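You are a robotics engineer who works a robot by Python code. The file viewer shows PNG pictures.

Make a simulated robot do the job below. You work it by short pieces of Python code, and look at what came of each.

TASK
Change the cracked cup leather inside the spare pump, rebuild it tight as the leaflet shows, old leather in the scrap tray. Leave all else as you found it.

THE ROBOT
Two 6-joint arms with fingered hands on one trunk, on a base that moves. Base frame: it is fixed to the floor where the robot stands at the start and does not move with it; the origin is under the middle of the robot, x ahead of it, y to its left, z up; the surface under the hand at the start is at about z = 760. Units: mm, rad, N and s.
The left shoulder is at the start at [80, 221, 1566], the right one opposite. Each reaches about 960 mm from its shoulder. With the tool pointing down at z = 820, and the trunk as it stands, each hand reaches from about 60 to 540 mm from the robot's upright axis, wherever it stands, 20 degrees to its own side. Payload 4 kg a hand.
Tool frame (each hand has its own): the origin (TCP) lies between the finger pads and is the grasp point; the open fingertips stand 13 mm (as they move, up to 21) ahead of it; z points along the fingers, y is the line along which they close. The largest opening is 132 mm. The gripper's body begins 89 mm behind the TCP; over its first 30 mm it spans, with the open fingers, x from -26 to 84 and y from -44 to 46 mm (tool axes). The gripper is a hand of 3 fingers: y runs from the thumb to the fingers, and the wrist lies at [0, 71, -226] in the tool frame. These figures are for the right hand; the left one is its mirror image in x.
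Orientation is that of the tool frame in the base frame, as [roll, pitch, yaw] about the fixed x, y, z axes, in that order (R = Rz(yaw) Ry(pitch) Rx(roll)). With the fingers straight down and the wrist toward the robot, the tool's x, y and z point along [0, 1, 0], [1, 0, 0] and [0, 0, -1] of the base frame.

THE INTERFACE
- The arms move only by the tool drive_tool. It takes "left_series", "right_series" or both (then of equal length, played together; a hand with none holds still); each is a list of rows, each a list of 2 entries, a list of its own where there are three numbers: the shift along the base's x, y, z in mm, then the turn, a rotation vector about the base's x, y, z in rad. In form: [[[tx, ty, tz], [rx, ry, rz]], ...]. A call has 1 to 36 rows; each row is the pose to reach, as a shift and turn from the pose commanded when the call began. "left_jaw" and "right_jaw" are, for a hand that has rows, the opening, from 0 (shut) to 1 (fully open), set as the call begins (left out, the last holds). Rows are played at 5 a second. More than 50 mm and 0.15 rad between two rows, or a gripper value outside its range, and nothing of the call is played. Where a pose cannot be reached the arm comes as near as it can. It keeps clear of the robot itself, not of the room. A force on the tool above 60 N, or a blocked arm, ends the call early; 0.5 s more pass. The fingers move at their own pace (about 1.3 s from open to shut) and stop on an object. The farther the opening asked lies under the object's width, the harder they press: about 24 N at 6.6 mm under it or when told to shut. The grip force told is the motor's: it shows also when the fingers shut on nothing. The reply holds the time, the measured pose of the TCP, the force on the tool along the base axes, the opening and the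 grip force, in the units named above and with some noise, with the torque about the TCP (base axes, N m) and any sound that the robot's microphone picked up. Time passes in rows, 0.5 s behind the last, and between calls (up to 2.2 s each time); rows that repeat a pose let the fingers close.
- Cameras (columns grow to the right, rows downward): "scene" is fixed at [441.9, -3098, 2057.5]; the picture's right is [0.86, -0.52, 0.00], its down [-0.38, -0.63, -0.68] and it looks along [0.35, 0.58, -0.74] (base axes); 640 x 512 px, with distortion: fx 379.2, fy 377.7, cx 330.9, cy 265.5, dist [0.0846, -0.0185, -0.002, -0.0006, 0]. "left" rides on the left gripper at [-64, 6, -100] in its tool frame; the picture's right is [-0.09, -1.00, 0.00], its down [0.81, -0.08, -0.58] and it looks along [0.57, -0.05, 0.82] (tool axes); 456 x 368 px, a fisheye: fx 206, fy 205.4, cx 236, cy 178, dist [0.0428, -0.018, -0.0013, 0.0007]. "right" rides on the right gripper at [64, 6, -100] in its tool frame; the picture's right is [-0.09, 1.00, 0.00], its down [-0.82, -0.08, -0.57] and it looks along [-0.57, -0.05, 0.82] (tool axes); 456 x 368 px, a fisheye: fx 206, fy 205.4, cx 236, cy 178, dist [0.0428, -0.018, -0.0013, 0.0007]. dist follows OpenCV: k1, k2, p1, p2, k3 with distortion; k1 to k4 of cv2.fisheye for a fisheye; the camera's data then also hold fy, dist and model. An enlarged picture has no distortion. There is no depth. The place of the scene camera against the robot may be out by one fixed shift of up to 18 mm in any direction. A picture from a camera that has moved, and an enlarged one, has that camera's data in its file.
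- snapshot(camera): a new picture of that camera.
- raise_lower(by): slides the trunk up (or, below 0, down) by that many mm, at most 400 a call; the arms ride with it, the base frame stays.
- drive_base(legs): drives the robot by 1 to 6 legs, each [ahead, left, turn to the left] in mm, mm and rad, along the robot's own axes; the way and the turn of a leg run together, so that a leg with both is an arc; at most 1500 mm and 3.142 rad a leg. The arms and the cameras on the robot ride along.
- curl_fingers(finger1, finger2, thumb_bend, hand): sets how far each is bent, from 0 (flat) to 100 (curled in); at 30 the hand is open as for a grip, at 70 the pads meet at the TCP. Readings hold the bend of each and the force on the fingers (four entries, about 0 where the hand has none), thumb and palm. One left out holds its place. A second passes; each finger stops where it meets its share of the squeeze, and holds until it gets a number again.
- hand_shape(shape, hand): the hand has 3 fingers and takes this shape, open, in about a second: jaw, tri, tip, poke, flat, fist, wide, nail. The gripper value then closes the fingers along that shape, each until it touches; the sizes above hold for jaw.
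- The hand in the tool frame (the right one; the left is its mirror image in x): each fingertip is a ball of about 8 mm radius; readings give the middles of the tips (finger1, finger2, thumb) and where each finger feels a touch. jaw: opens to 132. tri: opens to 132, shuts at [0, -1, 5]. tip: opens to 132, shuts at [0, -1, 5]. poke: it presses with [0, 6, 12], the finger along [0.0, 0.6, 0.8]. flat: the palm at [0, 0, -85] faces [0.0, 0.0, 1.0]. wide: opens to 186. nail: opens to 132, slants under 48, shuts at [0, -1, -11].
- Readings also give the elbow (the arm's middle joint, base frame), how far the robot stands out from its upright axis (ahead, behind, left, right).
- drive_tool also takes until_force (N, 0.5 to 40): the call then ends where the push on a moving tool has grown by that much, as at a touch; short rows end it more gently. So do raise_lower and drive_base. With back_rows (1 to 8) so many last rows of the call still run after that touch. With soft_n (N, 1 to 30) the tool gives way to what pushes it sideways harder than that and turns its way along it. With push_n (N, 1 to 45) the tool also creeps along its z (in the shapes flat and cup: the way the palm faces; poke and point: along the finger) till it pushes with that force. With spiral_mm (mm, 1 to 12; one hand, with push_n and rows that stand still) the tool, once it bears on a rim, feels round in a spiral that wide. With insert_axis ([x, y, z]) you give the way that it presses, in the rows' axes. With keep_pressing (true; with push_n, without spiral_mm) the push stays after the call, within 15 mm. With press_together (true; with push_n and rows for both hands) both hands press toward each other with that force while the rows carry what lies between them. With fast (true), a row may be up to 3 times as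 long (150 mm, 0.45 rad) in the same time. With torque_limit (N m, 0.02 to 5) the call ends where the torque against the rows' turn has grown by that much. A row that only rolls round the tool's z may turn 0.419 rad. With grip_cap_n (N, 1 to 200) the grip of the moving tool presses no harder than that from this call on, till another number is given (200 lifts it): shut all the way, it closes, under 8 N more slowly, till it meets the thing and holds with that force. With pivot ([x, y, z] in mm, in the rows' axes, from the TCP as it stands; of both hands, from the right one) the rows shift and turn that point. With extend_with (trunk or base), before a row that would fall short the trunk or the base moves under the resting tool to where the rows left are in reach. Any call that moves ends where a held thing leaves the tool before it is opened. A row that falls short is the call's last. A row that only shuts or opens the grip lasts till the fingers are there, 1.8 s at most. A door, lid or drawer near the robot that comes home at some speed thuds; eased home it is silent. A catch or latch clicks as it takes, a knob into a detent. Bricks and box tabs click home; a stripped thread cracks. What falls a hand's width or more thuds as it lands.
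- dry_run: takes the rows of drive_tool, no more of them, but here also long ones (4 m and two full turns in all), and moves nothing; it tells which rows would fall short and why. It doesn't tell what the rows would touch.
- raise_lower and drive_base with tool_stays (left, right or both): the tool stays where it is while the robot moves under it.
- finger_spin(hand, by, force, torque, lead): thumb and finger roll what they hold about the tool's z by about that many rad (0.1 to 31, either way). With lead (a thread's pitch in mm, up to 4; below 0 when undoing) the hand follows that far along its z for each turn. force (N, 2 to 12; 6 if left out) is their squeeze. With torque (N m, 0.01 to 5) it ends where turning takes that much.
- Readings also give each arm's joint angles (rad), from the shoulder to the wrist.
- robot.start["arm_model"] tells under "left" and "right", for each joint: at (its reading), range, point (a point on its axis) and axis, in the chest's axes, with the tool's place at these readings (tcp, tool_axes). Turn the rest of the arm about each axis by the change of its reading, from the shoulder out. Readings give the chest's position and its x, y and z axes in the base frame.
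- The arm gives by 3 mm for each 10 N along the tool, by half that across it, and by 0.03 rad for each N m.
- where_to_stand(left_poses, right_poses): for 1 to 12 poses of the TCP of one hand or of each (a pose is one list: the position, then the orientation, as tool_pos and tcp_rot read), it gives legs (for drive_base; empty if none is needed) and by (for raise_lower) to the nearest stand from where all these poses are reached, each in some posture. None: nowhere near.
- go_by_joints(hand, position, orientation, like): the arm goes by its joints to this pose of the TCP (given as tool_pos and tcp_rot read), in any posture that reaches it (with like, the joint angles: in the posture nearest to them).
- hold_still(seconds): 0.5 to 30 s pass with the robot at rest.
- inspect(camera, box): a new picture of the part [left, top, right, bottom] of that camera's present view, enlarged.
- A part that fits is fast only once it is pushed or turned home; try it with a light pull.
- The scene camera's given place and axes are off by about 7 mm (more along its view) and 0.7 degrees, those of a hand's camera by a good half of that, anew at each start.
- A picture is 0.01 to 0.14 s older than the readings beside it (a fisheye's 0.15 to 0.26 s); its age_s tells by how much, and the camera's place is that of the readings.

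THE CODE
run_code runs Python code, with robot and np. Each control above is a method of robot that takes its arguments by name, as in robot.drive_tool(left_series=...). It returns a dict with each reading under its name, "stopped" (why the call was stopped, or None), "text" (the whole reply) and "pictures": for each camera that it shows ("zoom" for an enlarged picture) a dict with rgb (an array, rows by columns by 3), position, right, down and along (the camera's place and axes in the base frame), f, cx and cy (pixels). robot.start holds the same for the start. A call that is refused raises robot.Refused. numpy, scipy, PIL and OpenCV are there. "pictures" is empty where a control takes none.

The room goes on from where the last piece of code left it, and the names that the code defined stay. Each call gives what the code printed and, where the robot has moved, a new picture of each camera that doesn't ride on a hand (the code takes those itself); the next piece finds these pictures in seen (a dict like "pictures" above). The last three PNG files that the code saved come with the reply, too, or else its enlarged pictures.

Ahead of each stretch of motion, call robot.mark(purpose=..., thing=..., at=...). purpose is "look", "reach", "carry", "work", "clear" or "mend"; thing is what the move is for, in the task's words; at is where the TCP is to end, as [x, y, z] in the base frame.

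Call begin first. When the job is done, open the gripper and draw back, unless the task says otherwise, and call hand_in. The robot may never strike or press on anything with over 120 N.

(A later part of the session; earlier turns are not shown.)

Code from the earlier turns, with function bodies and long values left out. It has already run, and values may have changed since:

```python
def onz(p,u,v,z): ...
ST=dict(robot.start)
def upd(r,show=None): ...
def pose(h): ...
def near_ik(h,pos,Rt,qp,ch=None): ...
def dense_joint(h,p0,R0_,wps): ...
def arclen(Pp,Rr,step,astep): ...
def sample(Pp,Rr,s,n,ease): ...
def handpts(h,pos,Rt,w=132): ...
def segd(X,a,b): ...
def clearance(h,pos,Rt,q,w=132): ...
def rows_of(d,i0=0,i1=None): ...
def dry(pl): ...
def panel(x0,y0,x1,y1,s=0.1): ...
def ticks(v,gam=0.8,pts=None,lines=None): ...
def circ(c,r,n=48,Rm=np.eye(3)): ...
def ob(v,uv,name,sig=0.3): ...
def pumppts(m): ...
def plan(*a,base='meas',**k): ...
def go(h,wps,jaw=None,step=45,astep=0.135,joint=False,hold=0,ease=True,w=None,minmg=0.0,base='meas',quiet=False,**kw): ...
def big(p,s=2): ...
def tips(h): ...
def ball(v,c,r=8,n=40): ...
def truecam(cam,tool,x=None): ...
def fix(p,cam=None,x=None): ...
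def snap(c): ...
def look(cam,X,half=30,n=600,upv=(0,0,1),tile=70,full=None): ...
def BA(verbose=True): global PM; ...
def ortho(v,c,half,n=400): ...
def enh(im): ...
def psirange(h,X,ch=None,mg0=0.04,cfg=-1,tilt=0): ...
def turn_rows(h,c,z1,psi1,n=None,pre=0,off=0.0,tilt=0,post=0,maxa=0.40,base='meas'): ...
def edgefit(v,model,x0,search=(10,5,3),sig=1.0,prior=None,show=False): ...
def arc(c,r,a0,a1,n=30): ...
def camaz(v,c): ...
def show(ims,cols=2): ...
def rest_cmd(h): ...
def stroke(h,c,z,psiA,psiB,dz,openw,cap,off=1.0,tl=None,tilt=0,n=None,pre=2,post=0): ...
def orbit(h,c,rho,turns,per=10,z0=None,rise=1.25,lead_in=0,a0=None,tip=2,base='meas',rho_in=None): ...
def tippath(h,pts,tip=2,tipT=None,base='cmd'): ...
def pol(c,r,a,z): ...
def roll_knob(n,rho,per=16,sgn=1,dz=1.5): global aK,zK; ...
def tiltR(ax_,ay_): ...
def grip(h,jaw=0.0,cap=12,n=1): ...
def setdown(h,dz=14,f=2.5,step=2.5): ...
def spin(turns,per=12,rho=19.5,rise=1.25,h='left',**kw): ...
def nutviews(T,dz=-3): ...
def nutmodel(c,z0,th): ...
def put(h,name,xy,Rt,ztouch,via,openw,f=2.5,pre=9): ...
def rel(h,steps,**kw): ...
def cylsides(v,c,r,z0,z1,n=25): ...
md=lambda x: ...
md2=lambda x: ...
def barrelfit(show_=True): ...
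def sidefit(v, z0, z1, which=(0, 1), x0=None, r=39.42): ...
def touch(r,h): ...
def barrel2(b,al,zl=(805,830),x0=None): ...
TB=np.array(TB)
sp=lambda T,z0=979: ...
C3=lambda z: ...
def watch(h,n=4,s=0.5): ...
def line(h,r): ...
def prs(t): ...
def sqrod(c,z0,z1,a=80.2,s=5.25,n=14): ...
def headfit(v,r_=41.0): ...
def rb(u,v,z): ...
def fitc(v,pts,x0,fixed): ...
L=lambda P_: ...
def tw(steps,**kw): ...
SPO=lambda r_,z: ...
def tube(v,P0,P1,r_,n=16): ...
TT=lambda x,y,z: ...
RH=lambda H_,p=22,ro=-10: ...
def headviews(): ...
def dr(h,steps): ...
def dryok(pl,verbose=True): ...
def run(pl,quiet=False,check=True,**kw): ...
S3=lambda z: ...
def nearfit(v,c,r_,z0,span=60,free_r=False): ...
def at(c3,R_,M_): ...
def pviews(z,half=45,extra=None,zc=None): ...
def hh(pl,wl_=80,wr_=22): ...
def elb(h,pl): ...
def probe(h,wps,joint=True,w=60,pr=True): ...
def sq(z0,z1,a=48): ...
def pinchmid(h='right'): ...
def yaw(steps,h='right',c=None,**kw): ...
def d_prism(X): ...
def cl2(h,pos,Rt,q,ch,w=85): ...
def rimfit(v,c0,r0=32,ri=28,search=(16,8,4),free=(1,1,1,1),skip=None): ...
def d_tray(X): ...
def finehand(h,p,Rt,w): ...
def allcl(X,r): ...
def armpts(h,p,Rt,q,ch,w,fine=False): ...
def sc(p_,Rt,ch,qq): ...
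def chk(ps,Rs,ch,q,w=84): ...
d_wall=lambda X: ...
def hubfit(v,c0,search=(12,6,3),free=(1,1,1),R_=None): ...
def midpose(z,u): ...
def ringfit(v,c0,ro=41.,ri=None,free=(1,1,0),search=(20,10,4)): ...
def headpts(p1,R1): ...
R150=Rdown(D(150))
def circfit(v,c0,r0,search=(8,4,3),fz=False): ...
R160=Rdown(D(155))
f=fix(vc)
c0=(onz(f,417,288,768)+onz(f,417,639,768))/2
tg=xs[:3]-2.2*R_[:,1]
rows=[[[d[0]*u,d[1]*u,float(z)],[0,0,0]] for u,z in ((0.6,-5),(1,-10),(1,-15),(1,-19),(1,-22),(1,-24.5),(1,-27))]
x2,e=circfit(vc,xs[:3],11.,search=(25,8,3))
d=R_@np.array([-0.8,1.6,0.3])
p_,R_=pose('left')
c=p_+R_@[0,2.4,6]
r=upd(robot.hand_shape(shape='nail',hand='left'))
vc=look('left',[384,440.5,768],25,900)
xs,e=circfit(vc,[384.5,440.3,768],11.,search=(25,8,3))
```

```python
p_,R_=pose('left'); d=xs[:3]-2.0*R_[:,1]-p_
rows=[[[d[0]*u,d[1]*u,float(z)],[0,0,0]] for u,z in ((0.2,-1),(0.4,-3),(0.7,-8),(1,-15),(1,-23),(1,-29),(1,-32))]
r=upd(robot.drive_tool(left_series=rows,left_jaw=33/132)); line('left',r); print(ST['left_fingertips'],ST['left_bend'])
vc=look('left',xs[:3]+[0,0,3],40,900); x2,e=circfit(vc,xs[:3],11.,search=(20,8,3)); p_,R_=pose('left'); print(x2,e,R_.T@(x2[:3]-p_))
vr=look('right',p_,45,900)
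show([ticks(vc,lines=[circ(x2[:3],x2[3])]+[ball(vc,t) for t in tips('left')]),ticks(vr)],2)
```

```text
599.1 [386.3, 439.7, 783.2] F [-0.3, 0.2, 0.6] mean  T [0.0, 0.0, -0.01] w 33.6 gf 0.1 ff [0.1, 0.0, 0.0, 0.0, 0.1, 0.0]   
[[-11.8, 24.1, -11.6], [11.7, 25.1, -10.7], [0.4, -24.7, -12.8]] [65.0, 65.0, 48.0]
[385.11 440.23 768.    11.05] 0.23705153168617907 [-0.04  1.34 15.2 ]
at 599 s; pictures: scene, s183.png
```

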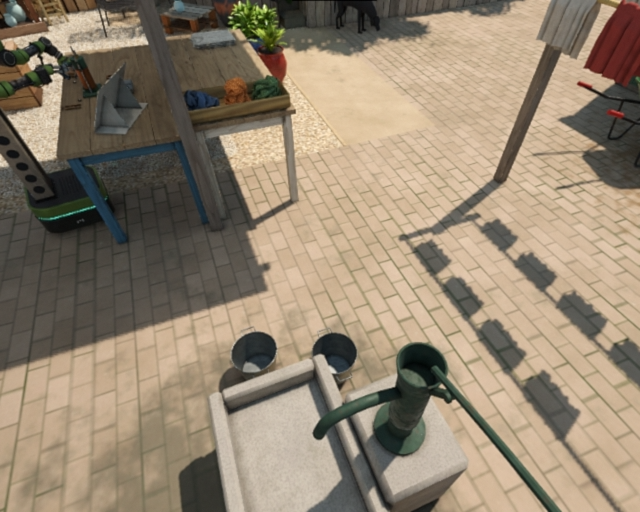

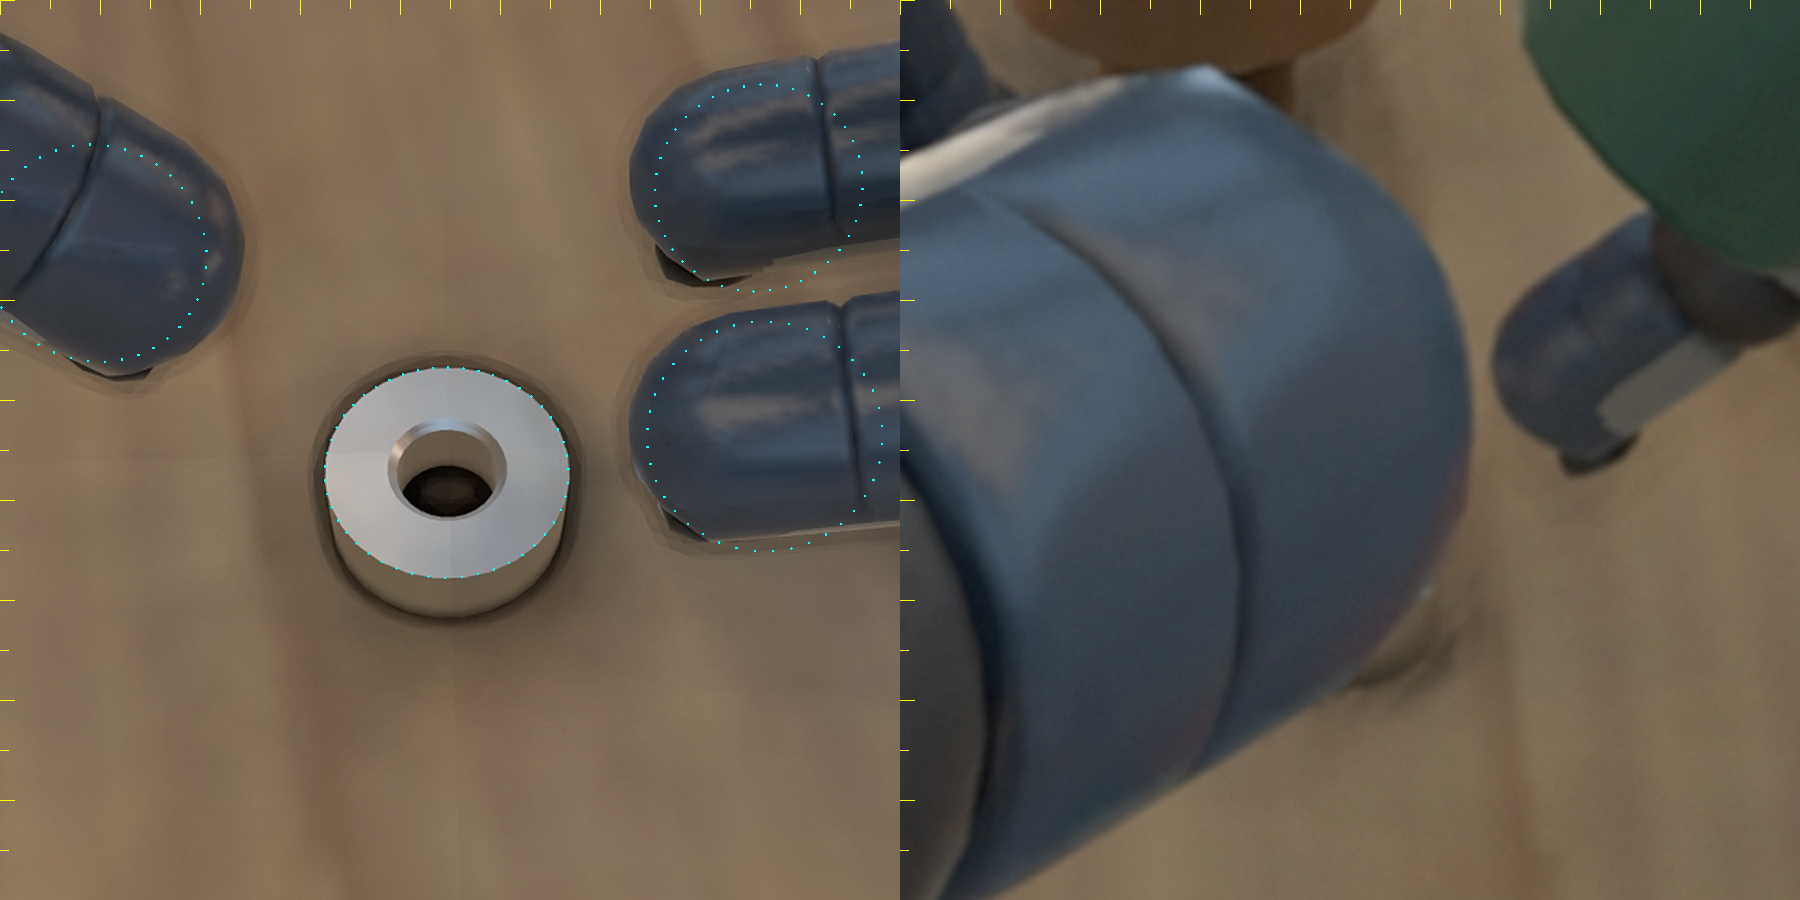

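```python
r=upd(robot.drive_tool(left_series=[[[0.5,-0.2,-float(z)],[0,0,0]] for z in (5,10,14,17,20,22.5,25,27)],until_force=3)); line('left',r); print(ST['left_fingertips'],tips('left'))
r=upd(robot.drive_tool(left_series=[[[0,0,0],[0,0,0]]]*7,left_jaw=0.0,grip_cap_n=5,push_n=3)); line('left',r); print(ST['left_fingertips'],tips('left'))
p_,R_=pose('left'); vc=look('left',[385.1,440.2,768],30,900); vr=look('right',[385.1,440.2,768],35,900)
show([ticks(vc,lines=[circ([385.1,440.2,768],11)]),ticks(vr)],2)
```

```text
601.5 [386.1, 438.7, 758.9] F [0.7, 0.4, 2.3] mean  T [-0.02, -0.02, 0.02] w 32.9 gf 0.0 ff [0.0, 0.0, 0.1, 0.0, 1.3, 0.0] [-, -, [-2.6, -24.5, -0.5]] stopped in row 8 (left hand): the force on the tool changed by as much as was asked; the commanded pose now lies on the row's line, as far along as the tool got 
[[-12.2, 25.3, -10.3], [11.7, 25.1, -10.7], [0.0, -25.3, -11.3]] [[368.42 460.59 769.06]
 [358.39 438.89 769.56]
 [408.96 427.95 770.29]]
604.2 [386.3, 438.7, 758.6] F [-0.8, -0.3, 3.0] mean [-0.43, -0.43, 2.7] T [0.01, 0.01, 0.03] w 12.2 gf 5.2 ff [4.0, 3.1, 0.1, 0.1, 4.9, 0.0] [[-7.4, 9.6, -4.5], [6.9, 9.4, -4.4], [0.7, -9.4, -10.5]]  
[[-12.3, 15.0, -9.5], [11.7, 13.8, -10.7], [0.2, -15.0, -12.2]] [[377.98 456.27 768.01]
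 [368.82 434.06 769.31]
 [399.77 432.17 770.84]]
at 604 s; pictures: scene, s184.png
```

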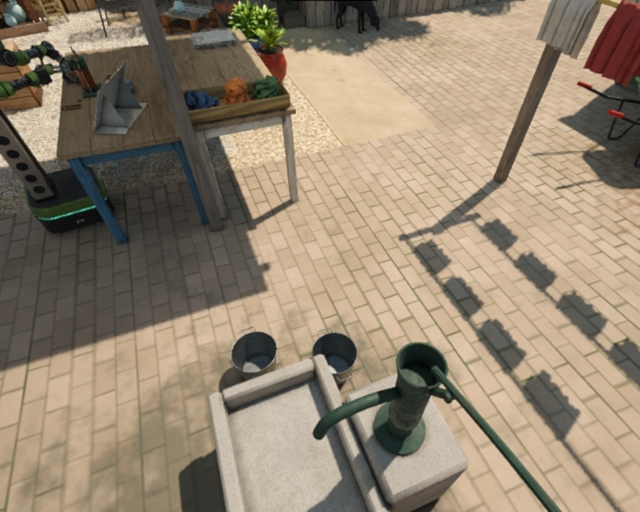

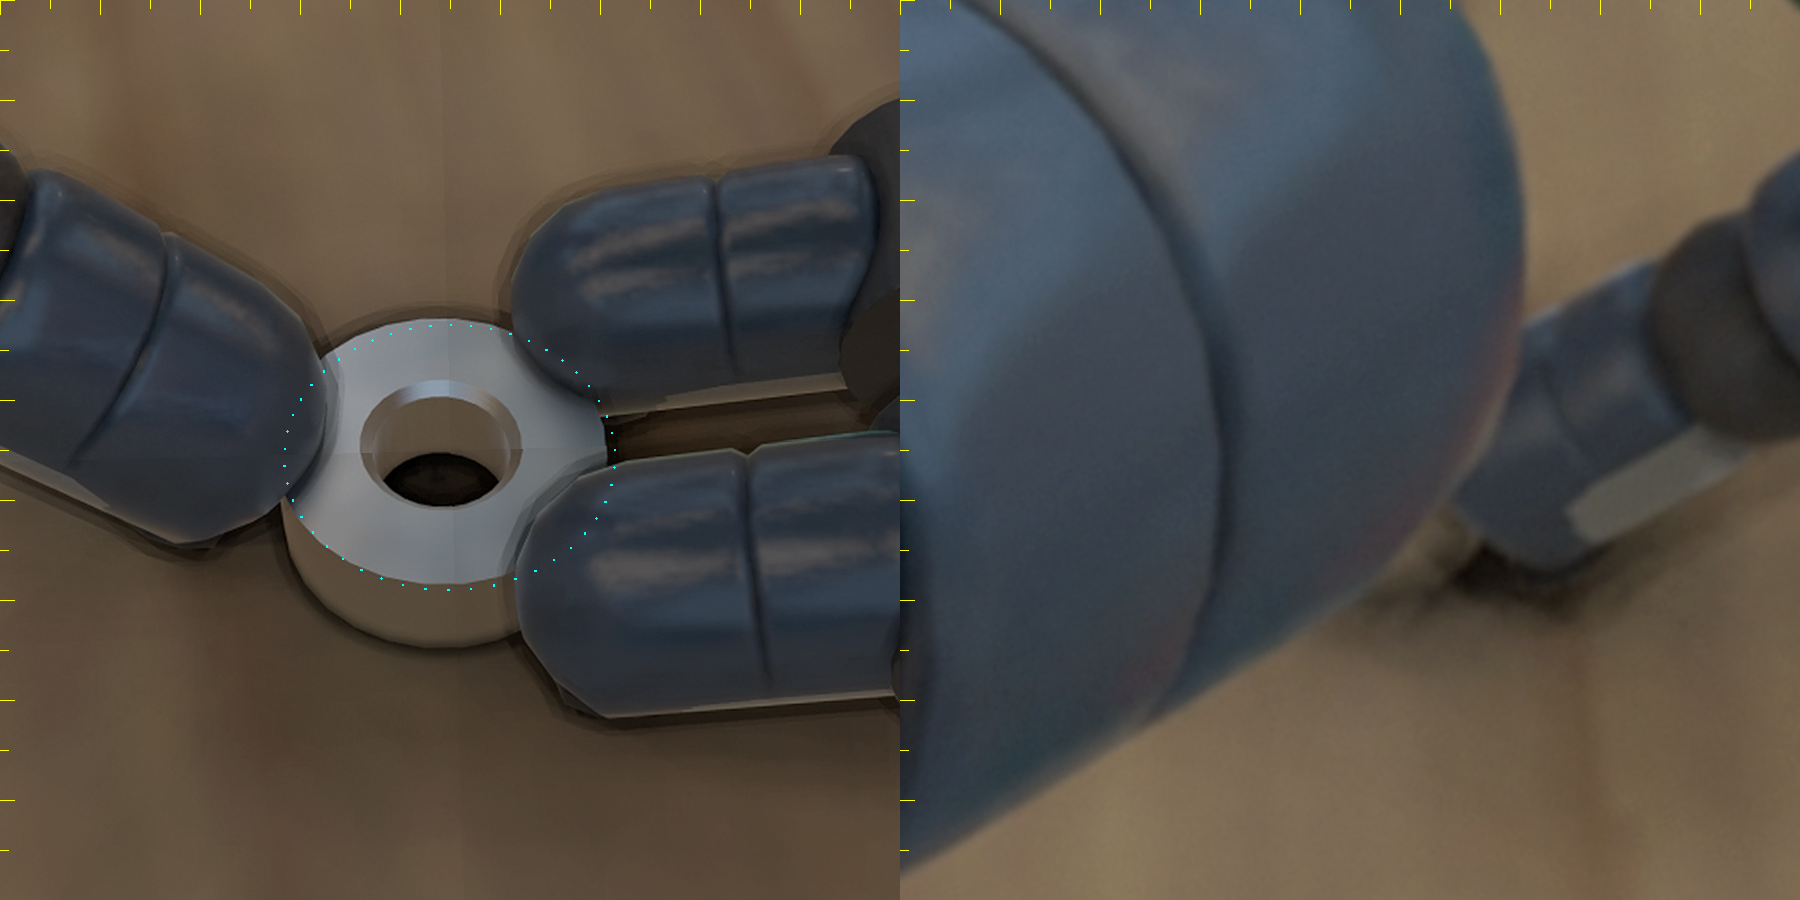

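```python
robot.mark(purpose='carry',thing='left spacer',at=[479,290,978])
r=upd(robot.drive_tool(left_series=[[[0,0,z],[0,0,0]] for z in (8.,16.,24.,24.,24.)])); line('left',r); print(ST['left_fingertips'])
p_,R_=pose('left'); c=p_+R_@[0,1.5,-9]; vc=look('left',c,30,900); vr=look('right',c,35,900)
show([ticks(vc,lines=[circ(c,11)]),ticks(vr)],2)
```

```text
605.3 [384.5, 439.5, 780.7] F [-0.9, 0.1, 0.9] mean [0.25, 0.19, -0.21] T [0.02, -0.01, -0.04] w 12.4 gf 5.1 ff [3.1, 2.5, 0.0, 0.1, 4.5, 0.1] [[-7.0, 9.5, -6.7], [6.9, 8.7, -5.1], [0.4, -8.0, -10.0]]  
[[-12.3, 15.0, -9.5], [11.7, 13.8, -10.7], [-0.1, -14.1, -13.0]]
at 605 s; pictures: scene, s185.png
```

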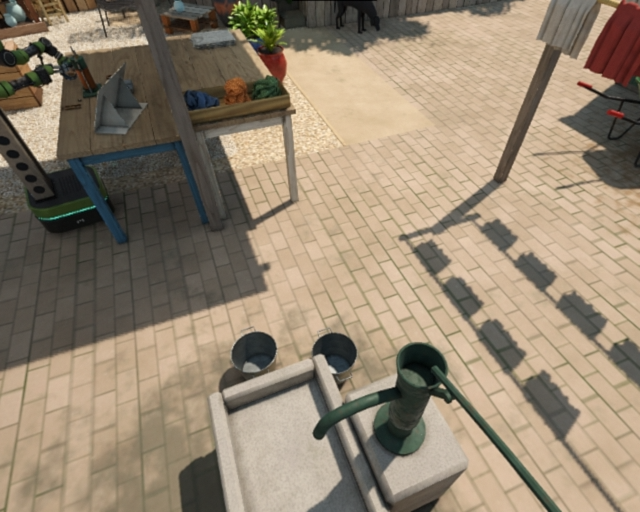

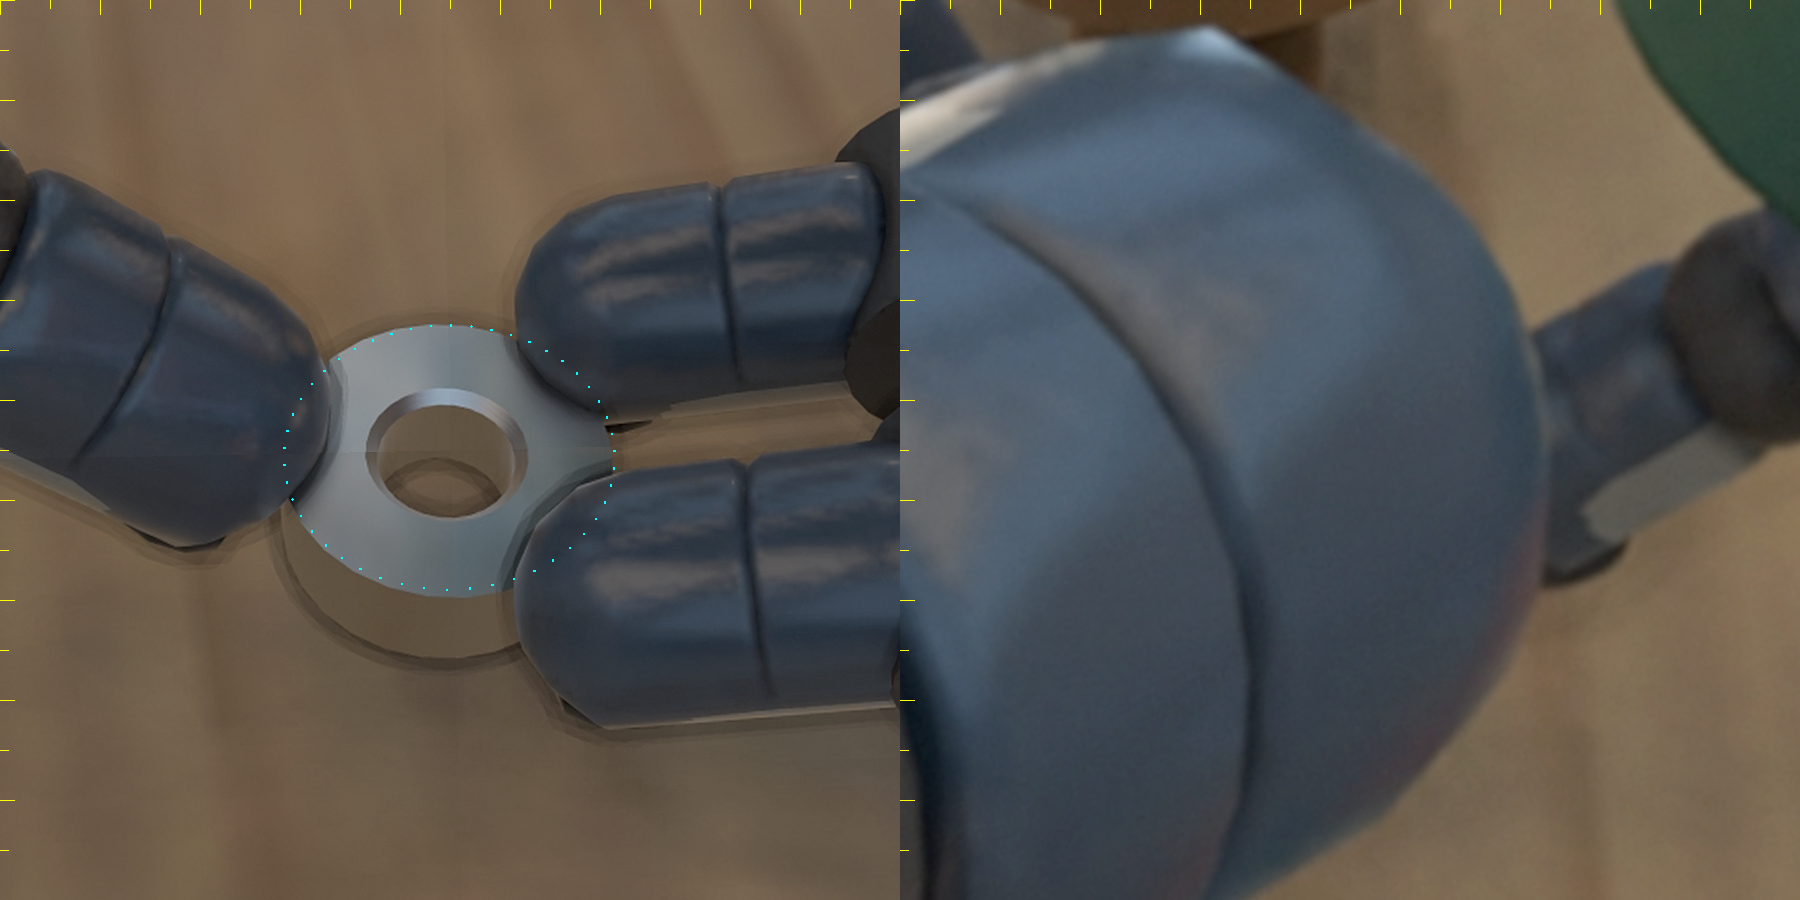

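```python
v_old=vc
r=upd(robot.hold_still(seconds=1.5)); line('left',r)
p_,R_=pose('left'); c=p_+R_@[0,1.5,-9]; vc=look('left',c,30,900)
show([ticks(v_old,gam=0.6),ticks(vc,gam=0.6)],2)
```

```text
606.8 [384.7, 439.0, 780.9] F [-0.1, 0.6, -0.6] mean [0.12, -0.03, -0.31] T [-0.01, -0.04, -0.02] w 12.3 gf 5.0 ff [3.6, 2.6, 0.0, 0.0, 4.5, 0.0] [[-7.1, 8.6, -4.9], [6.4, 7.8, -4.7], [0.3, -8.7, -9.5]]
at 607 s; pictures: scene, s186.png
```

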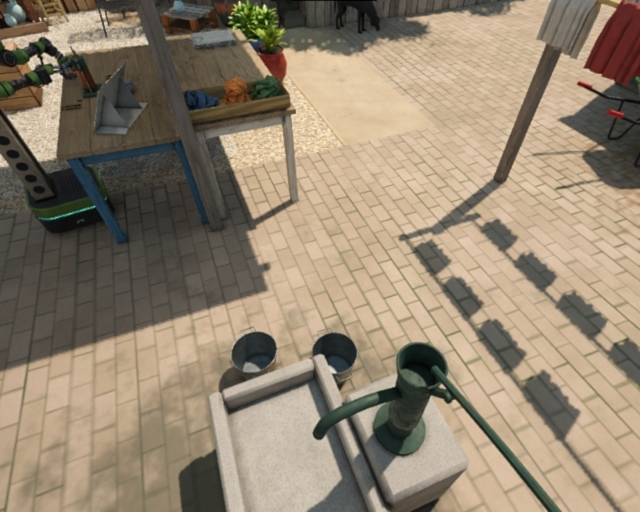

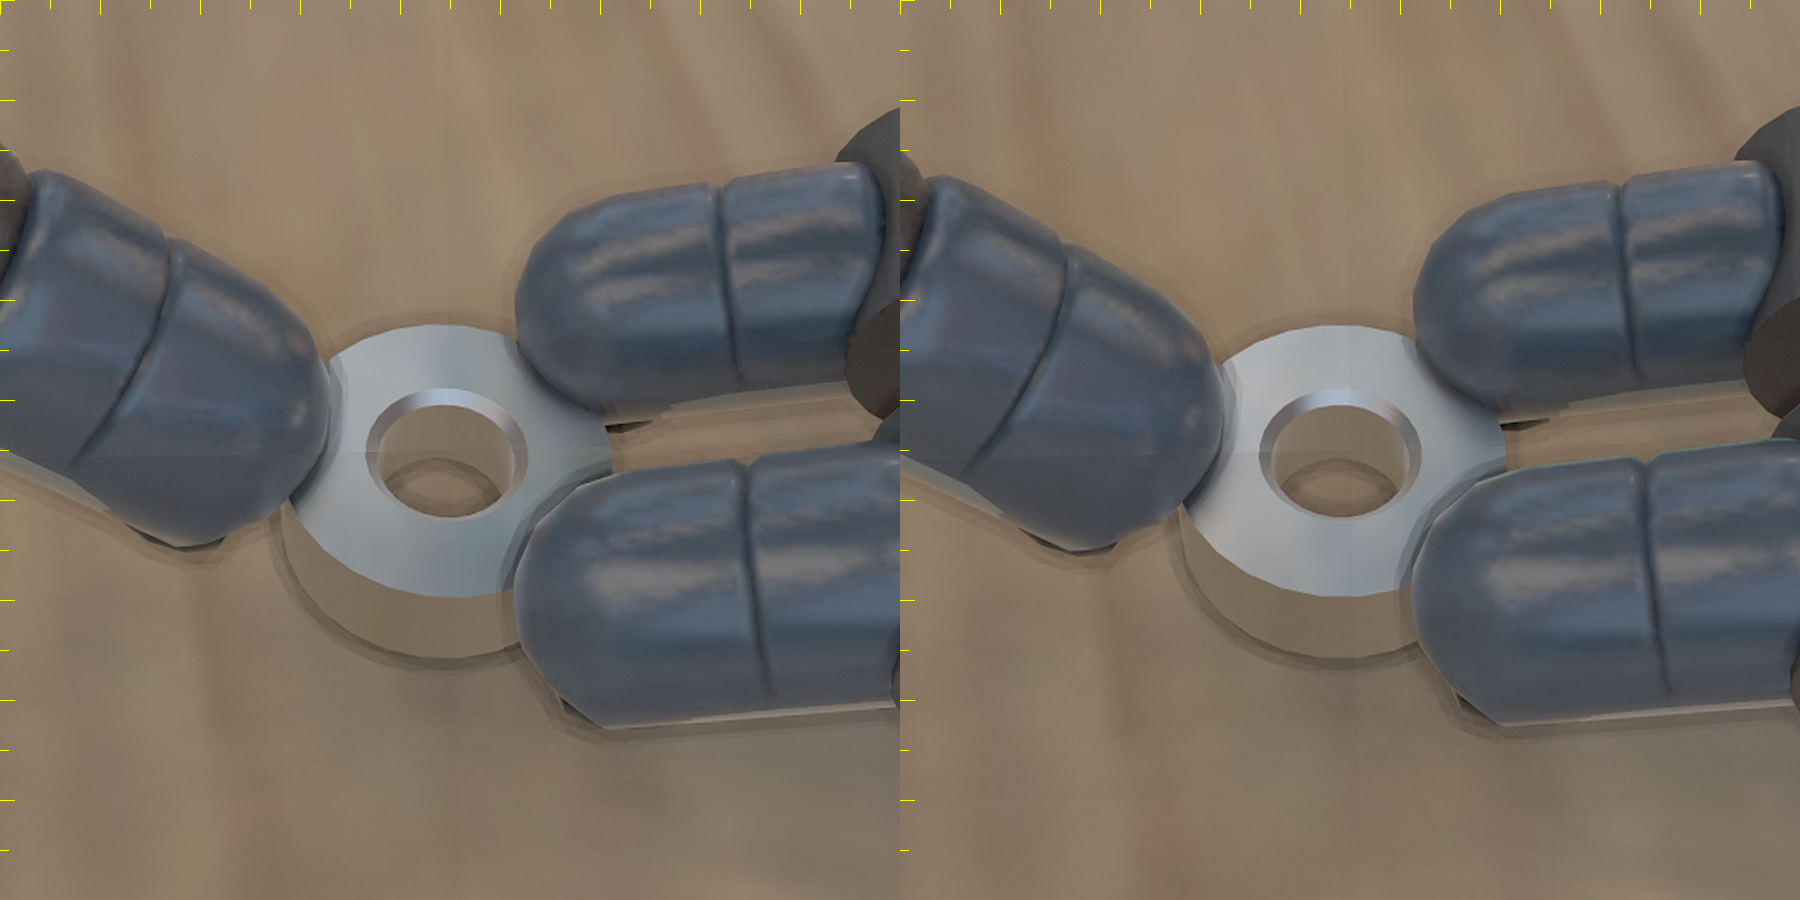

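```python
xs,e=circfit(vc,c,11.,search=(12,6,3),fz=True); 
f=fix(vc); hc=onz(f,440,452,c[2]); SPT=R_.T@(hc-p_); print(SPT,np.linalg.norm(onz(f,359,452,c[2])-onz(f,521,452,c[2])))
ph=at([TB[0]+0.3,TB[1],1020.5],R150,SPT); print(ph)
wp=[(np.array([395,425,900.]),R160,50),(np.array([455,345,1028.]),R150,35),(ph+[0,2,9],R150,5),(ph,R150)]
pl,ok=probe('left',wp,joint=False,w=14); assert ok
r=go('left',wp,step=32); line('left',r)
p_,R_=pose('left'); vc=look('left',p_+R_@SPT-[0,0,6],22,900); vr=look('right',TB+[0,0,6],25,900)
show([ticks(vc,gam=0.6,pts=[TB,p_+R_@SPT]),ticks(vr,gam=0.7,pts=[TB])],2)
```

```text
[-0.26  0.89 -9.  ] 10.783860373156415
[ 477.73  290.45 1011.5 ]
  ok 9 {'pump': 31, 'rod': 37, 'rodA': 91, 'rodB': -2, 'knob': 60, 'head': 494, 'piston': 329, 'spout': 58, 'table': 31, 'leaflet': 387} 0.21
left rows 12 min margin 0.20@8 max dq 0.10 q [ 0.31  0.08  0.    2.17  0.5  -1.72  2.52] {'pump': 31, 'rod': 37, 'rodB': -3, 'knob': 58, 'spout': 58, 'table': 24}
left t 609.7 pos [ 480.1  291.4 1012.4] rpy [-179.9    0.1 -119.9] F [0.6, 0.1, 0.1] T [0.0, 0.01, -0.05] w 12.0 gf 5.1 ff [2.8, 2.5, 0.1, 0.0, 4.2, 0.1] | stopped: None
   ["left joints allow a turn about the tool's z of: [0.524, -0.524]", 'stops so far: 2, the hardest at 91 N']
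609.7 [480.1, 291.4, 1012.4] F [0.6, 0.1, 0.1] mean  T [0.0, 0.01, -0.05] w 12.0 gf 5.1 ff [2.8, 2.5, 0.1, 0.0, 4.2, 0.1] [[-7.3, 9.8, -5.3], [7.4, 7.9, -4.8], [-0.3, -7.8, -9.5]]
at 610 s; pictures: scene, s187.png
```

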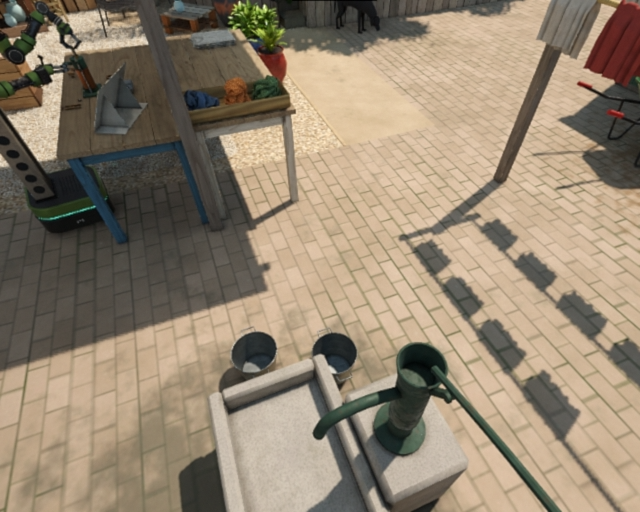

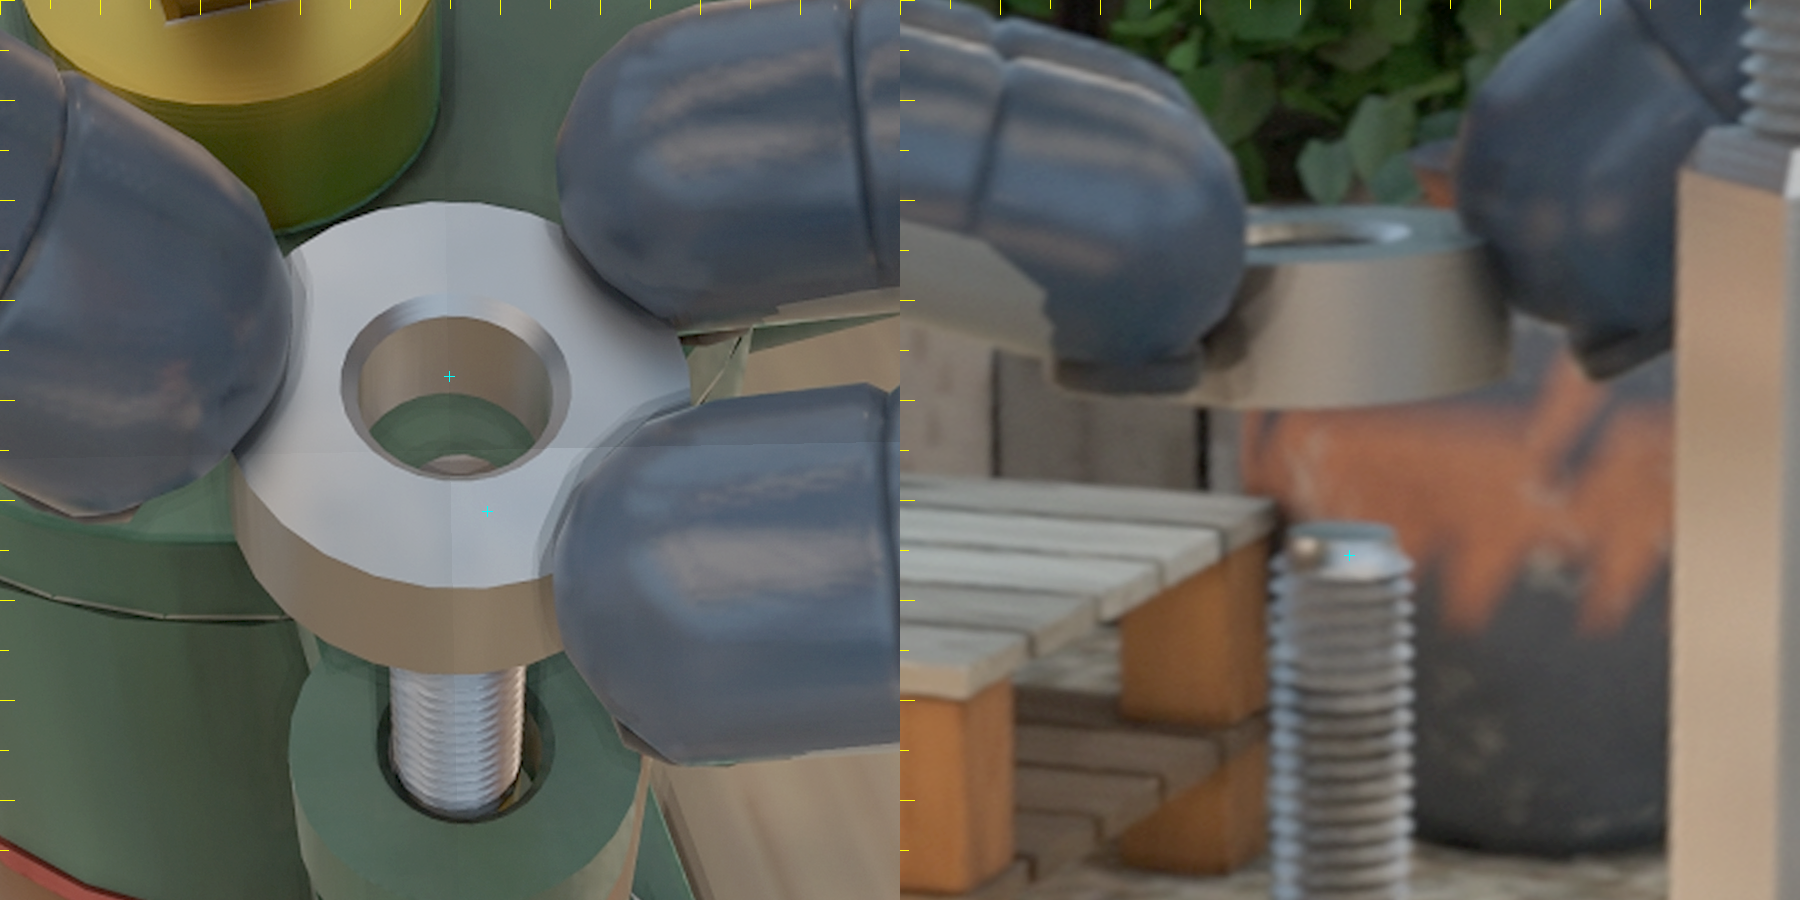

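```python
p_,R_=pose('left'); vc=look('left',p_+R_@SPT-[0,0,6],22,900); vr=look('right',TB+[0,0,6],25,900); print(p_)
show([ticks(vc,gam=0.6,pts=[TB,p_+R_@SPT]),ticks(vr,gam=0.7,pts=[TB,p_+R_@SPT])],2)
```

```text
[ 480.1  291.4 1012.4]
at 610 s; pictures: s188.png
```

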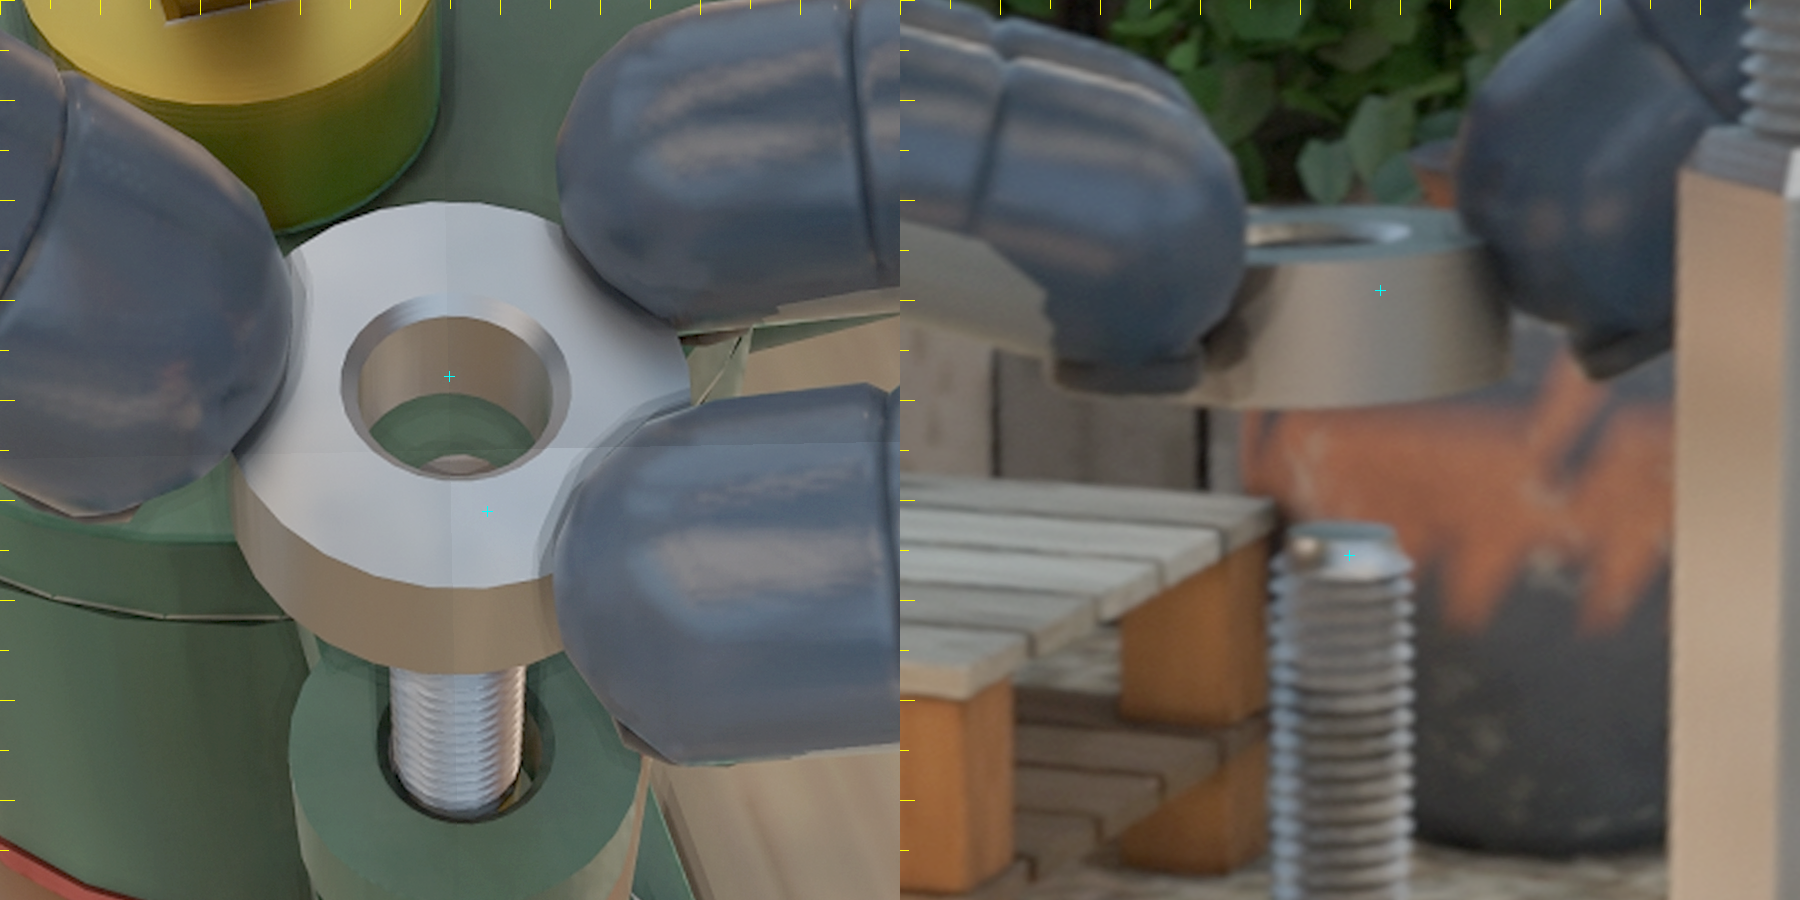

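```python
r=upd(robot.hold_still(seconds=0.5))
p_,R_=pose('left'); vc=look('left',p_+R_@SPT-[0,0,6],22,900); vr=look('right',TB+[0,0,6],25,900); print(p_)
show([ticks(vc,gam=0.6,pts=[TB,p_+R_@SPT]),ticks(vr,gam=0.7,pts=[TB,p_+R_@SPT])],2)
```

```text
[ 480.1  291.4 1012.3]
at 610 s; pictures: scene, s189.png
```

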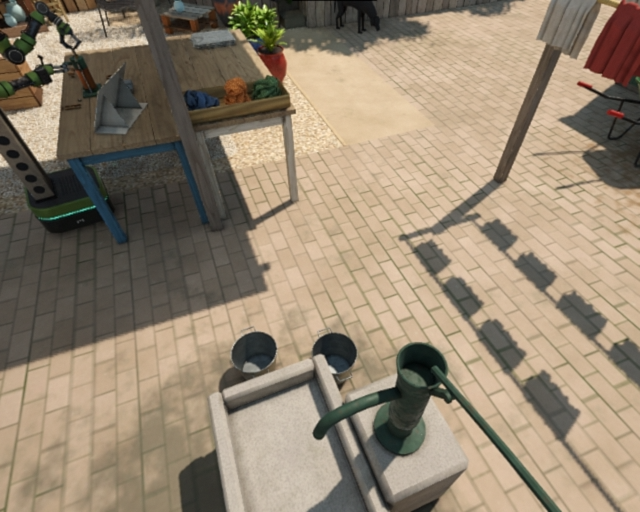

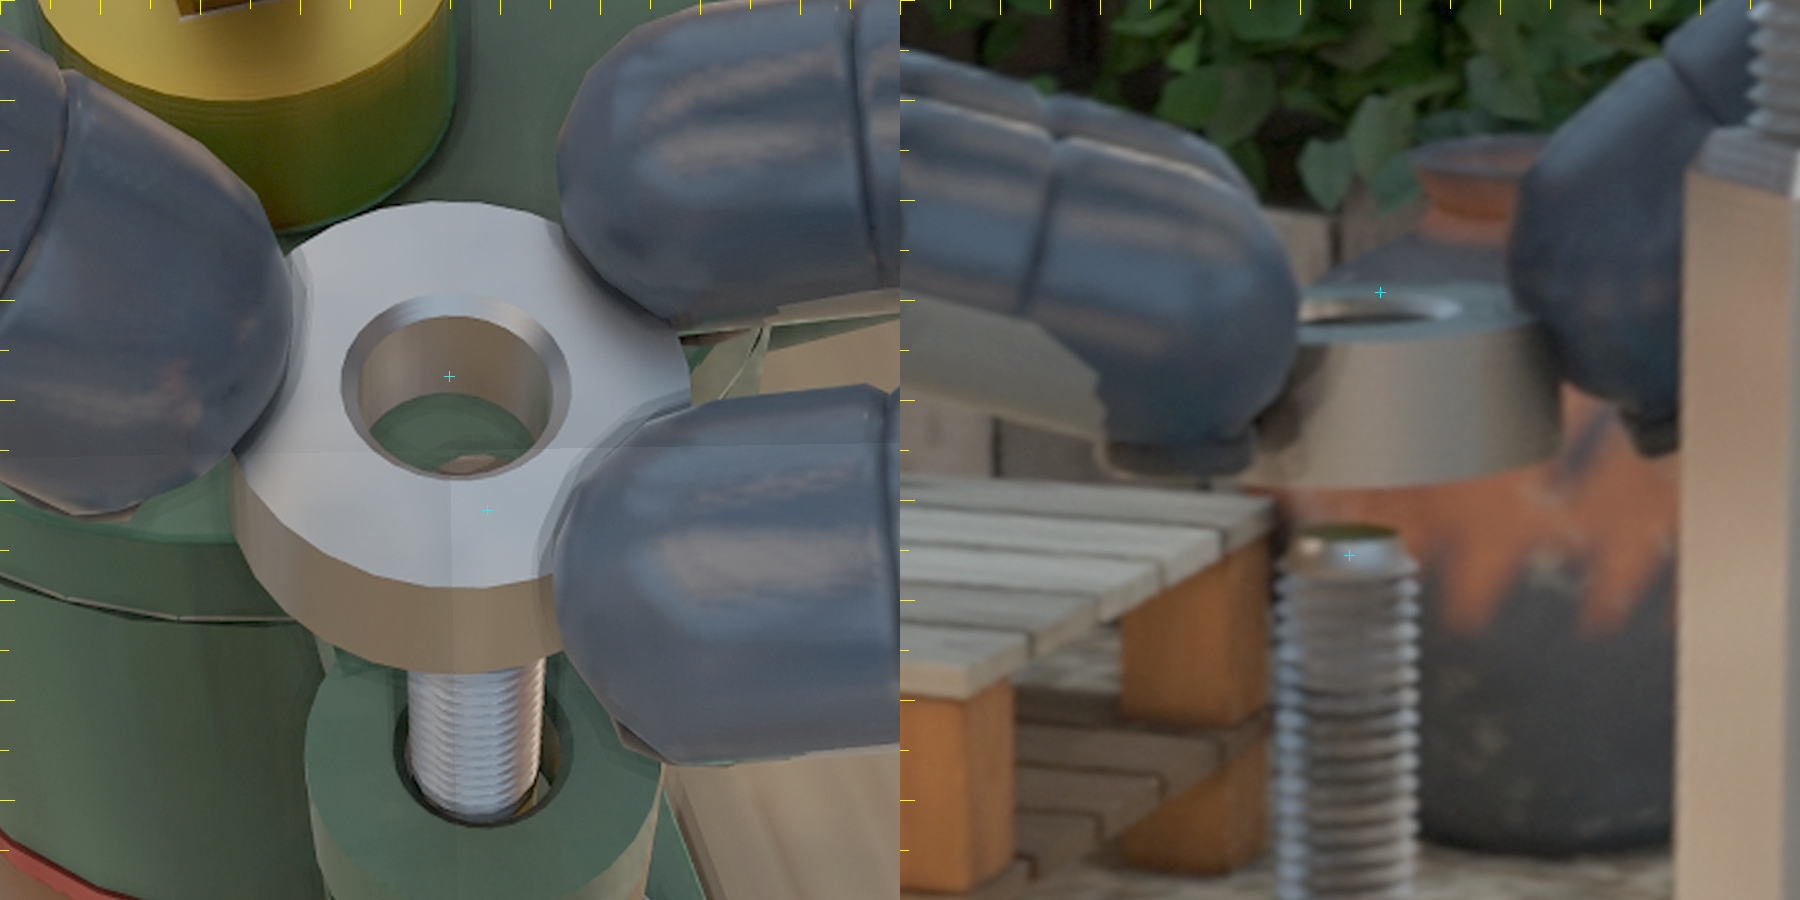

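```python
r=upd(robot.drive_tool(left_series=[[[-1.0,0,-z],[0,0,0]] for z in (0.5,2.5,5.,8.,12.,17.,22.,27.,30.,33.,35.,37.)],until_force=2)); line('left',r)
p_,R_=pose('left'); vc=look('left',p_+R_@SPT-[0,0,0],28,900); vr=look('right',TB+[0,0,-18],30,900); print(p_)
show([ticks(vc,gam=0.6,pts=[TB,p_+R_@SPT]),ticks(vr,gam=0.7,pts=[TB,p_+R_@SPT])],2)
```

```text
613.1 [478.0, 289.9, 978.9] F [0.8, 0.5, 0.3] mean  T [-0.01, -0.01, -0.04] w 12.0 gf 4.8 ff [3.8, 2.9, 0.0, 0.1, 4.5, 0.0] [[-7.3, 10.1, -5.6], [7.2, 8.1, -5.1], [-0.1, -9.0, -9.1]] stopped in row 12 (left hand): the force on the tool changed by as much as was asked; the commanded pose now lies on the row's line, as far along as the tool got 
[478.  289.9 978.9]
at 613 s; pictures: scene, s190.png
```

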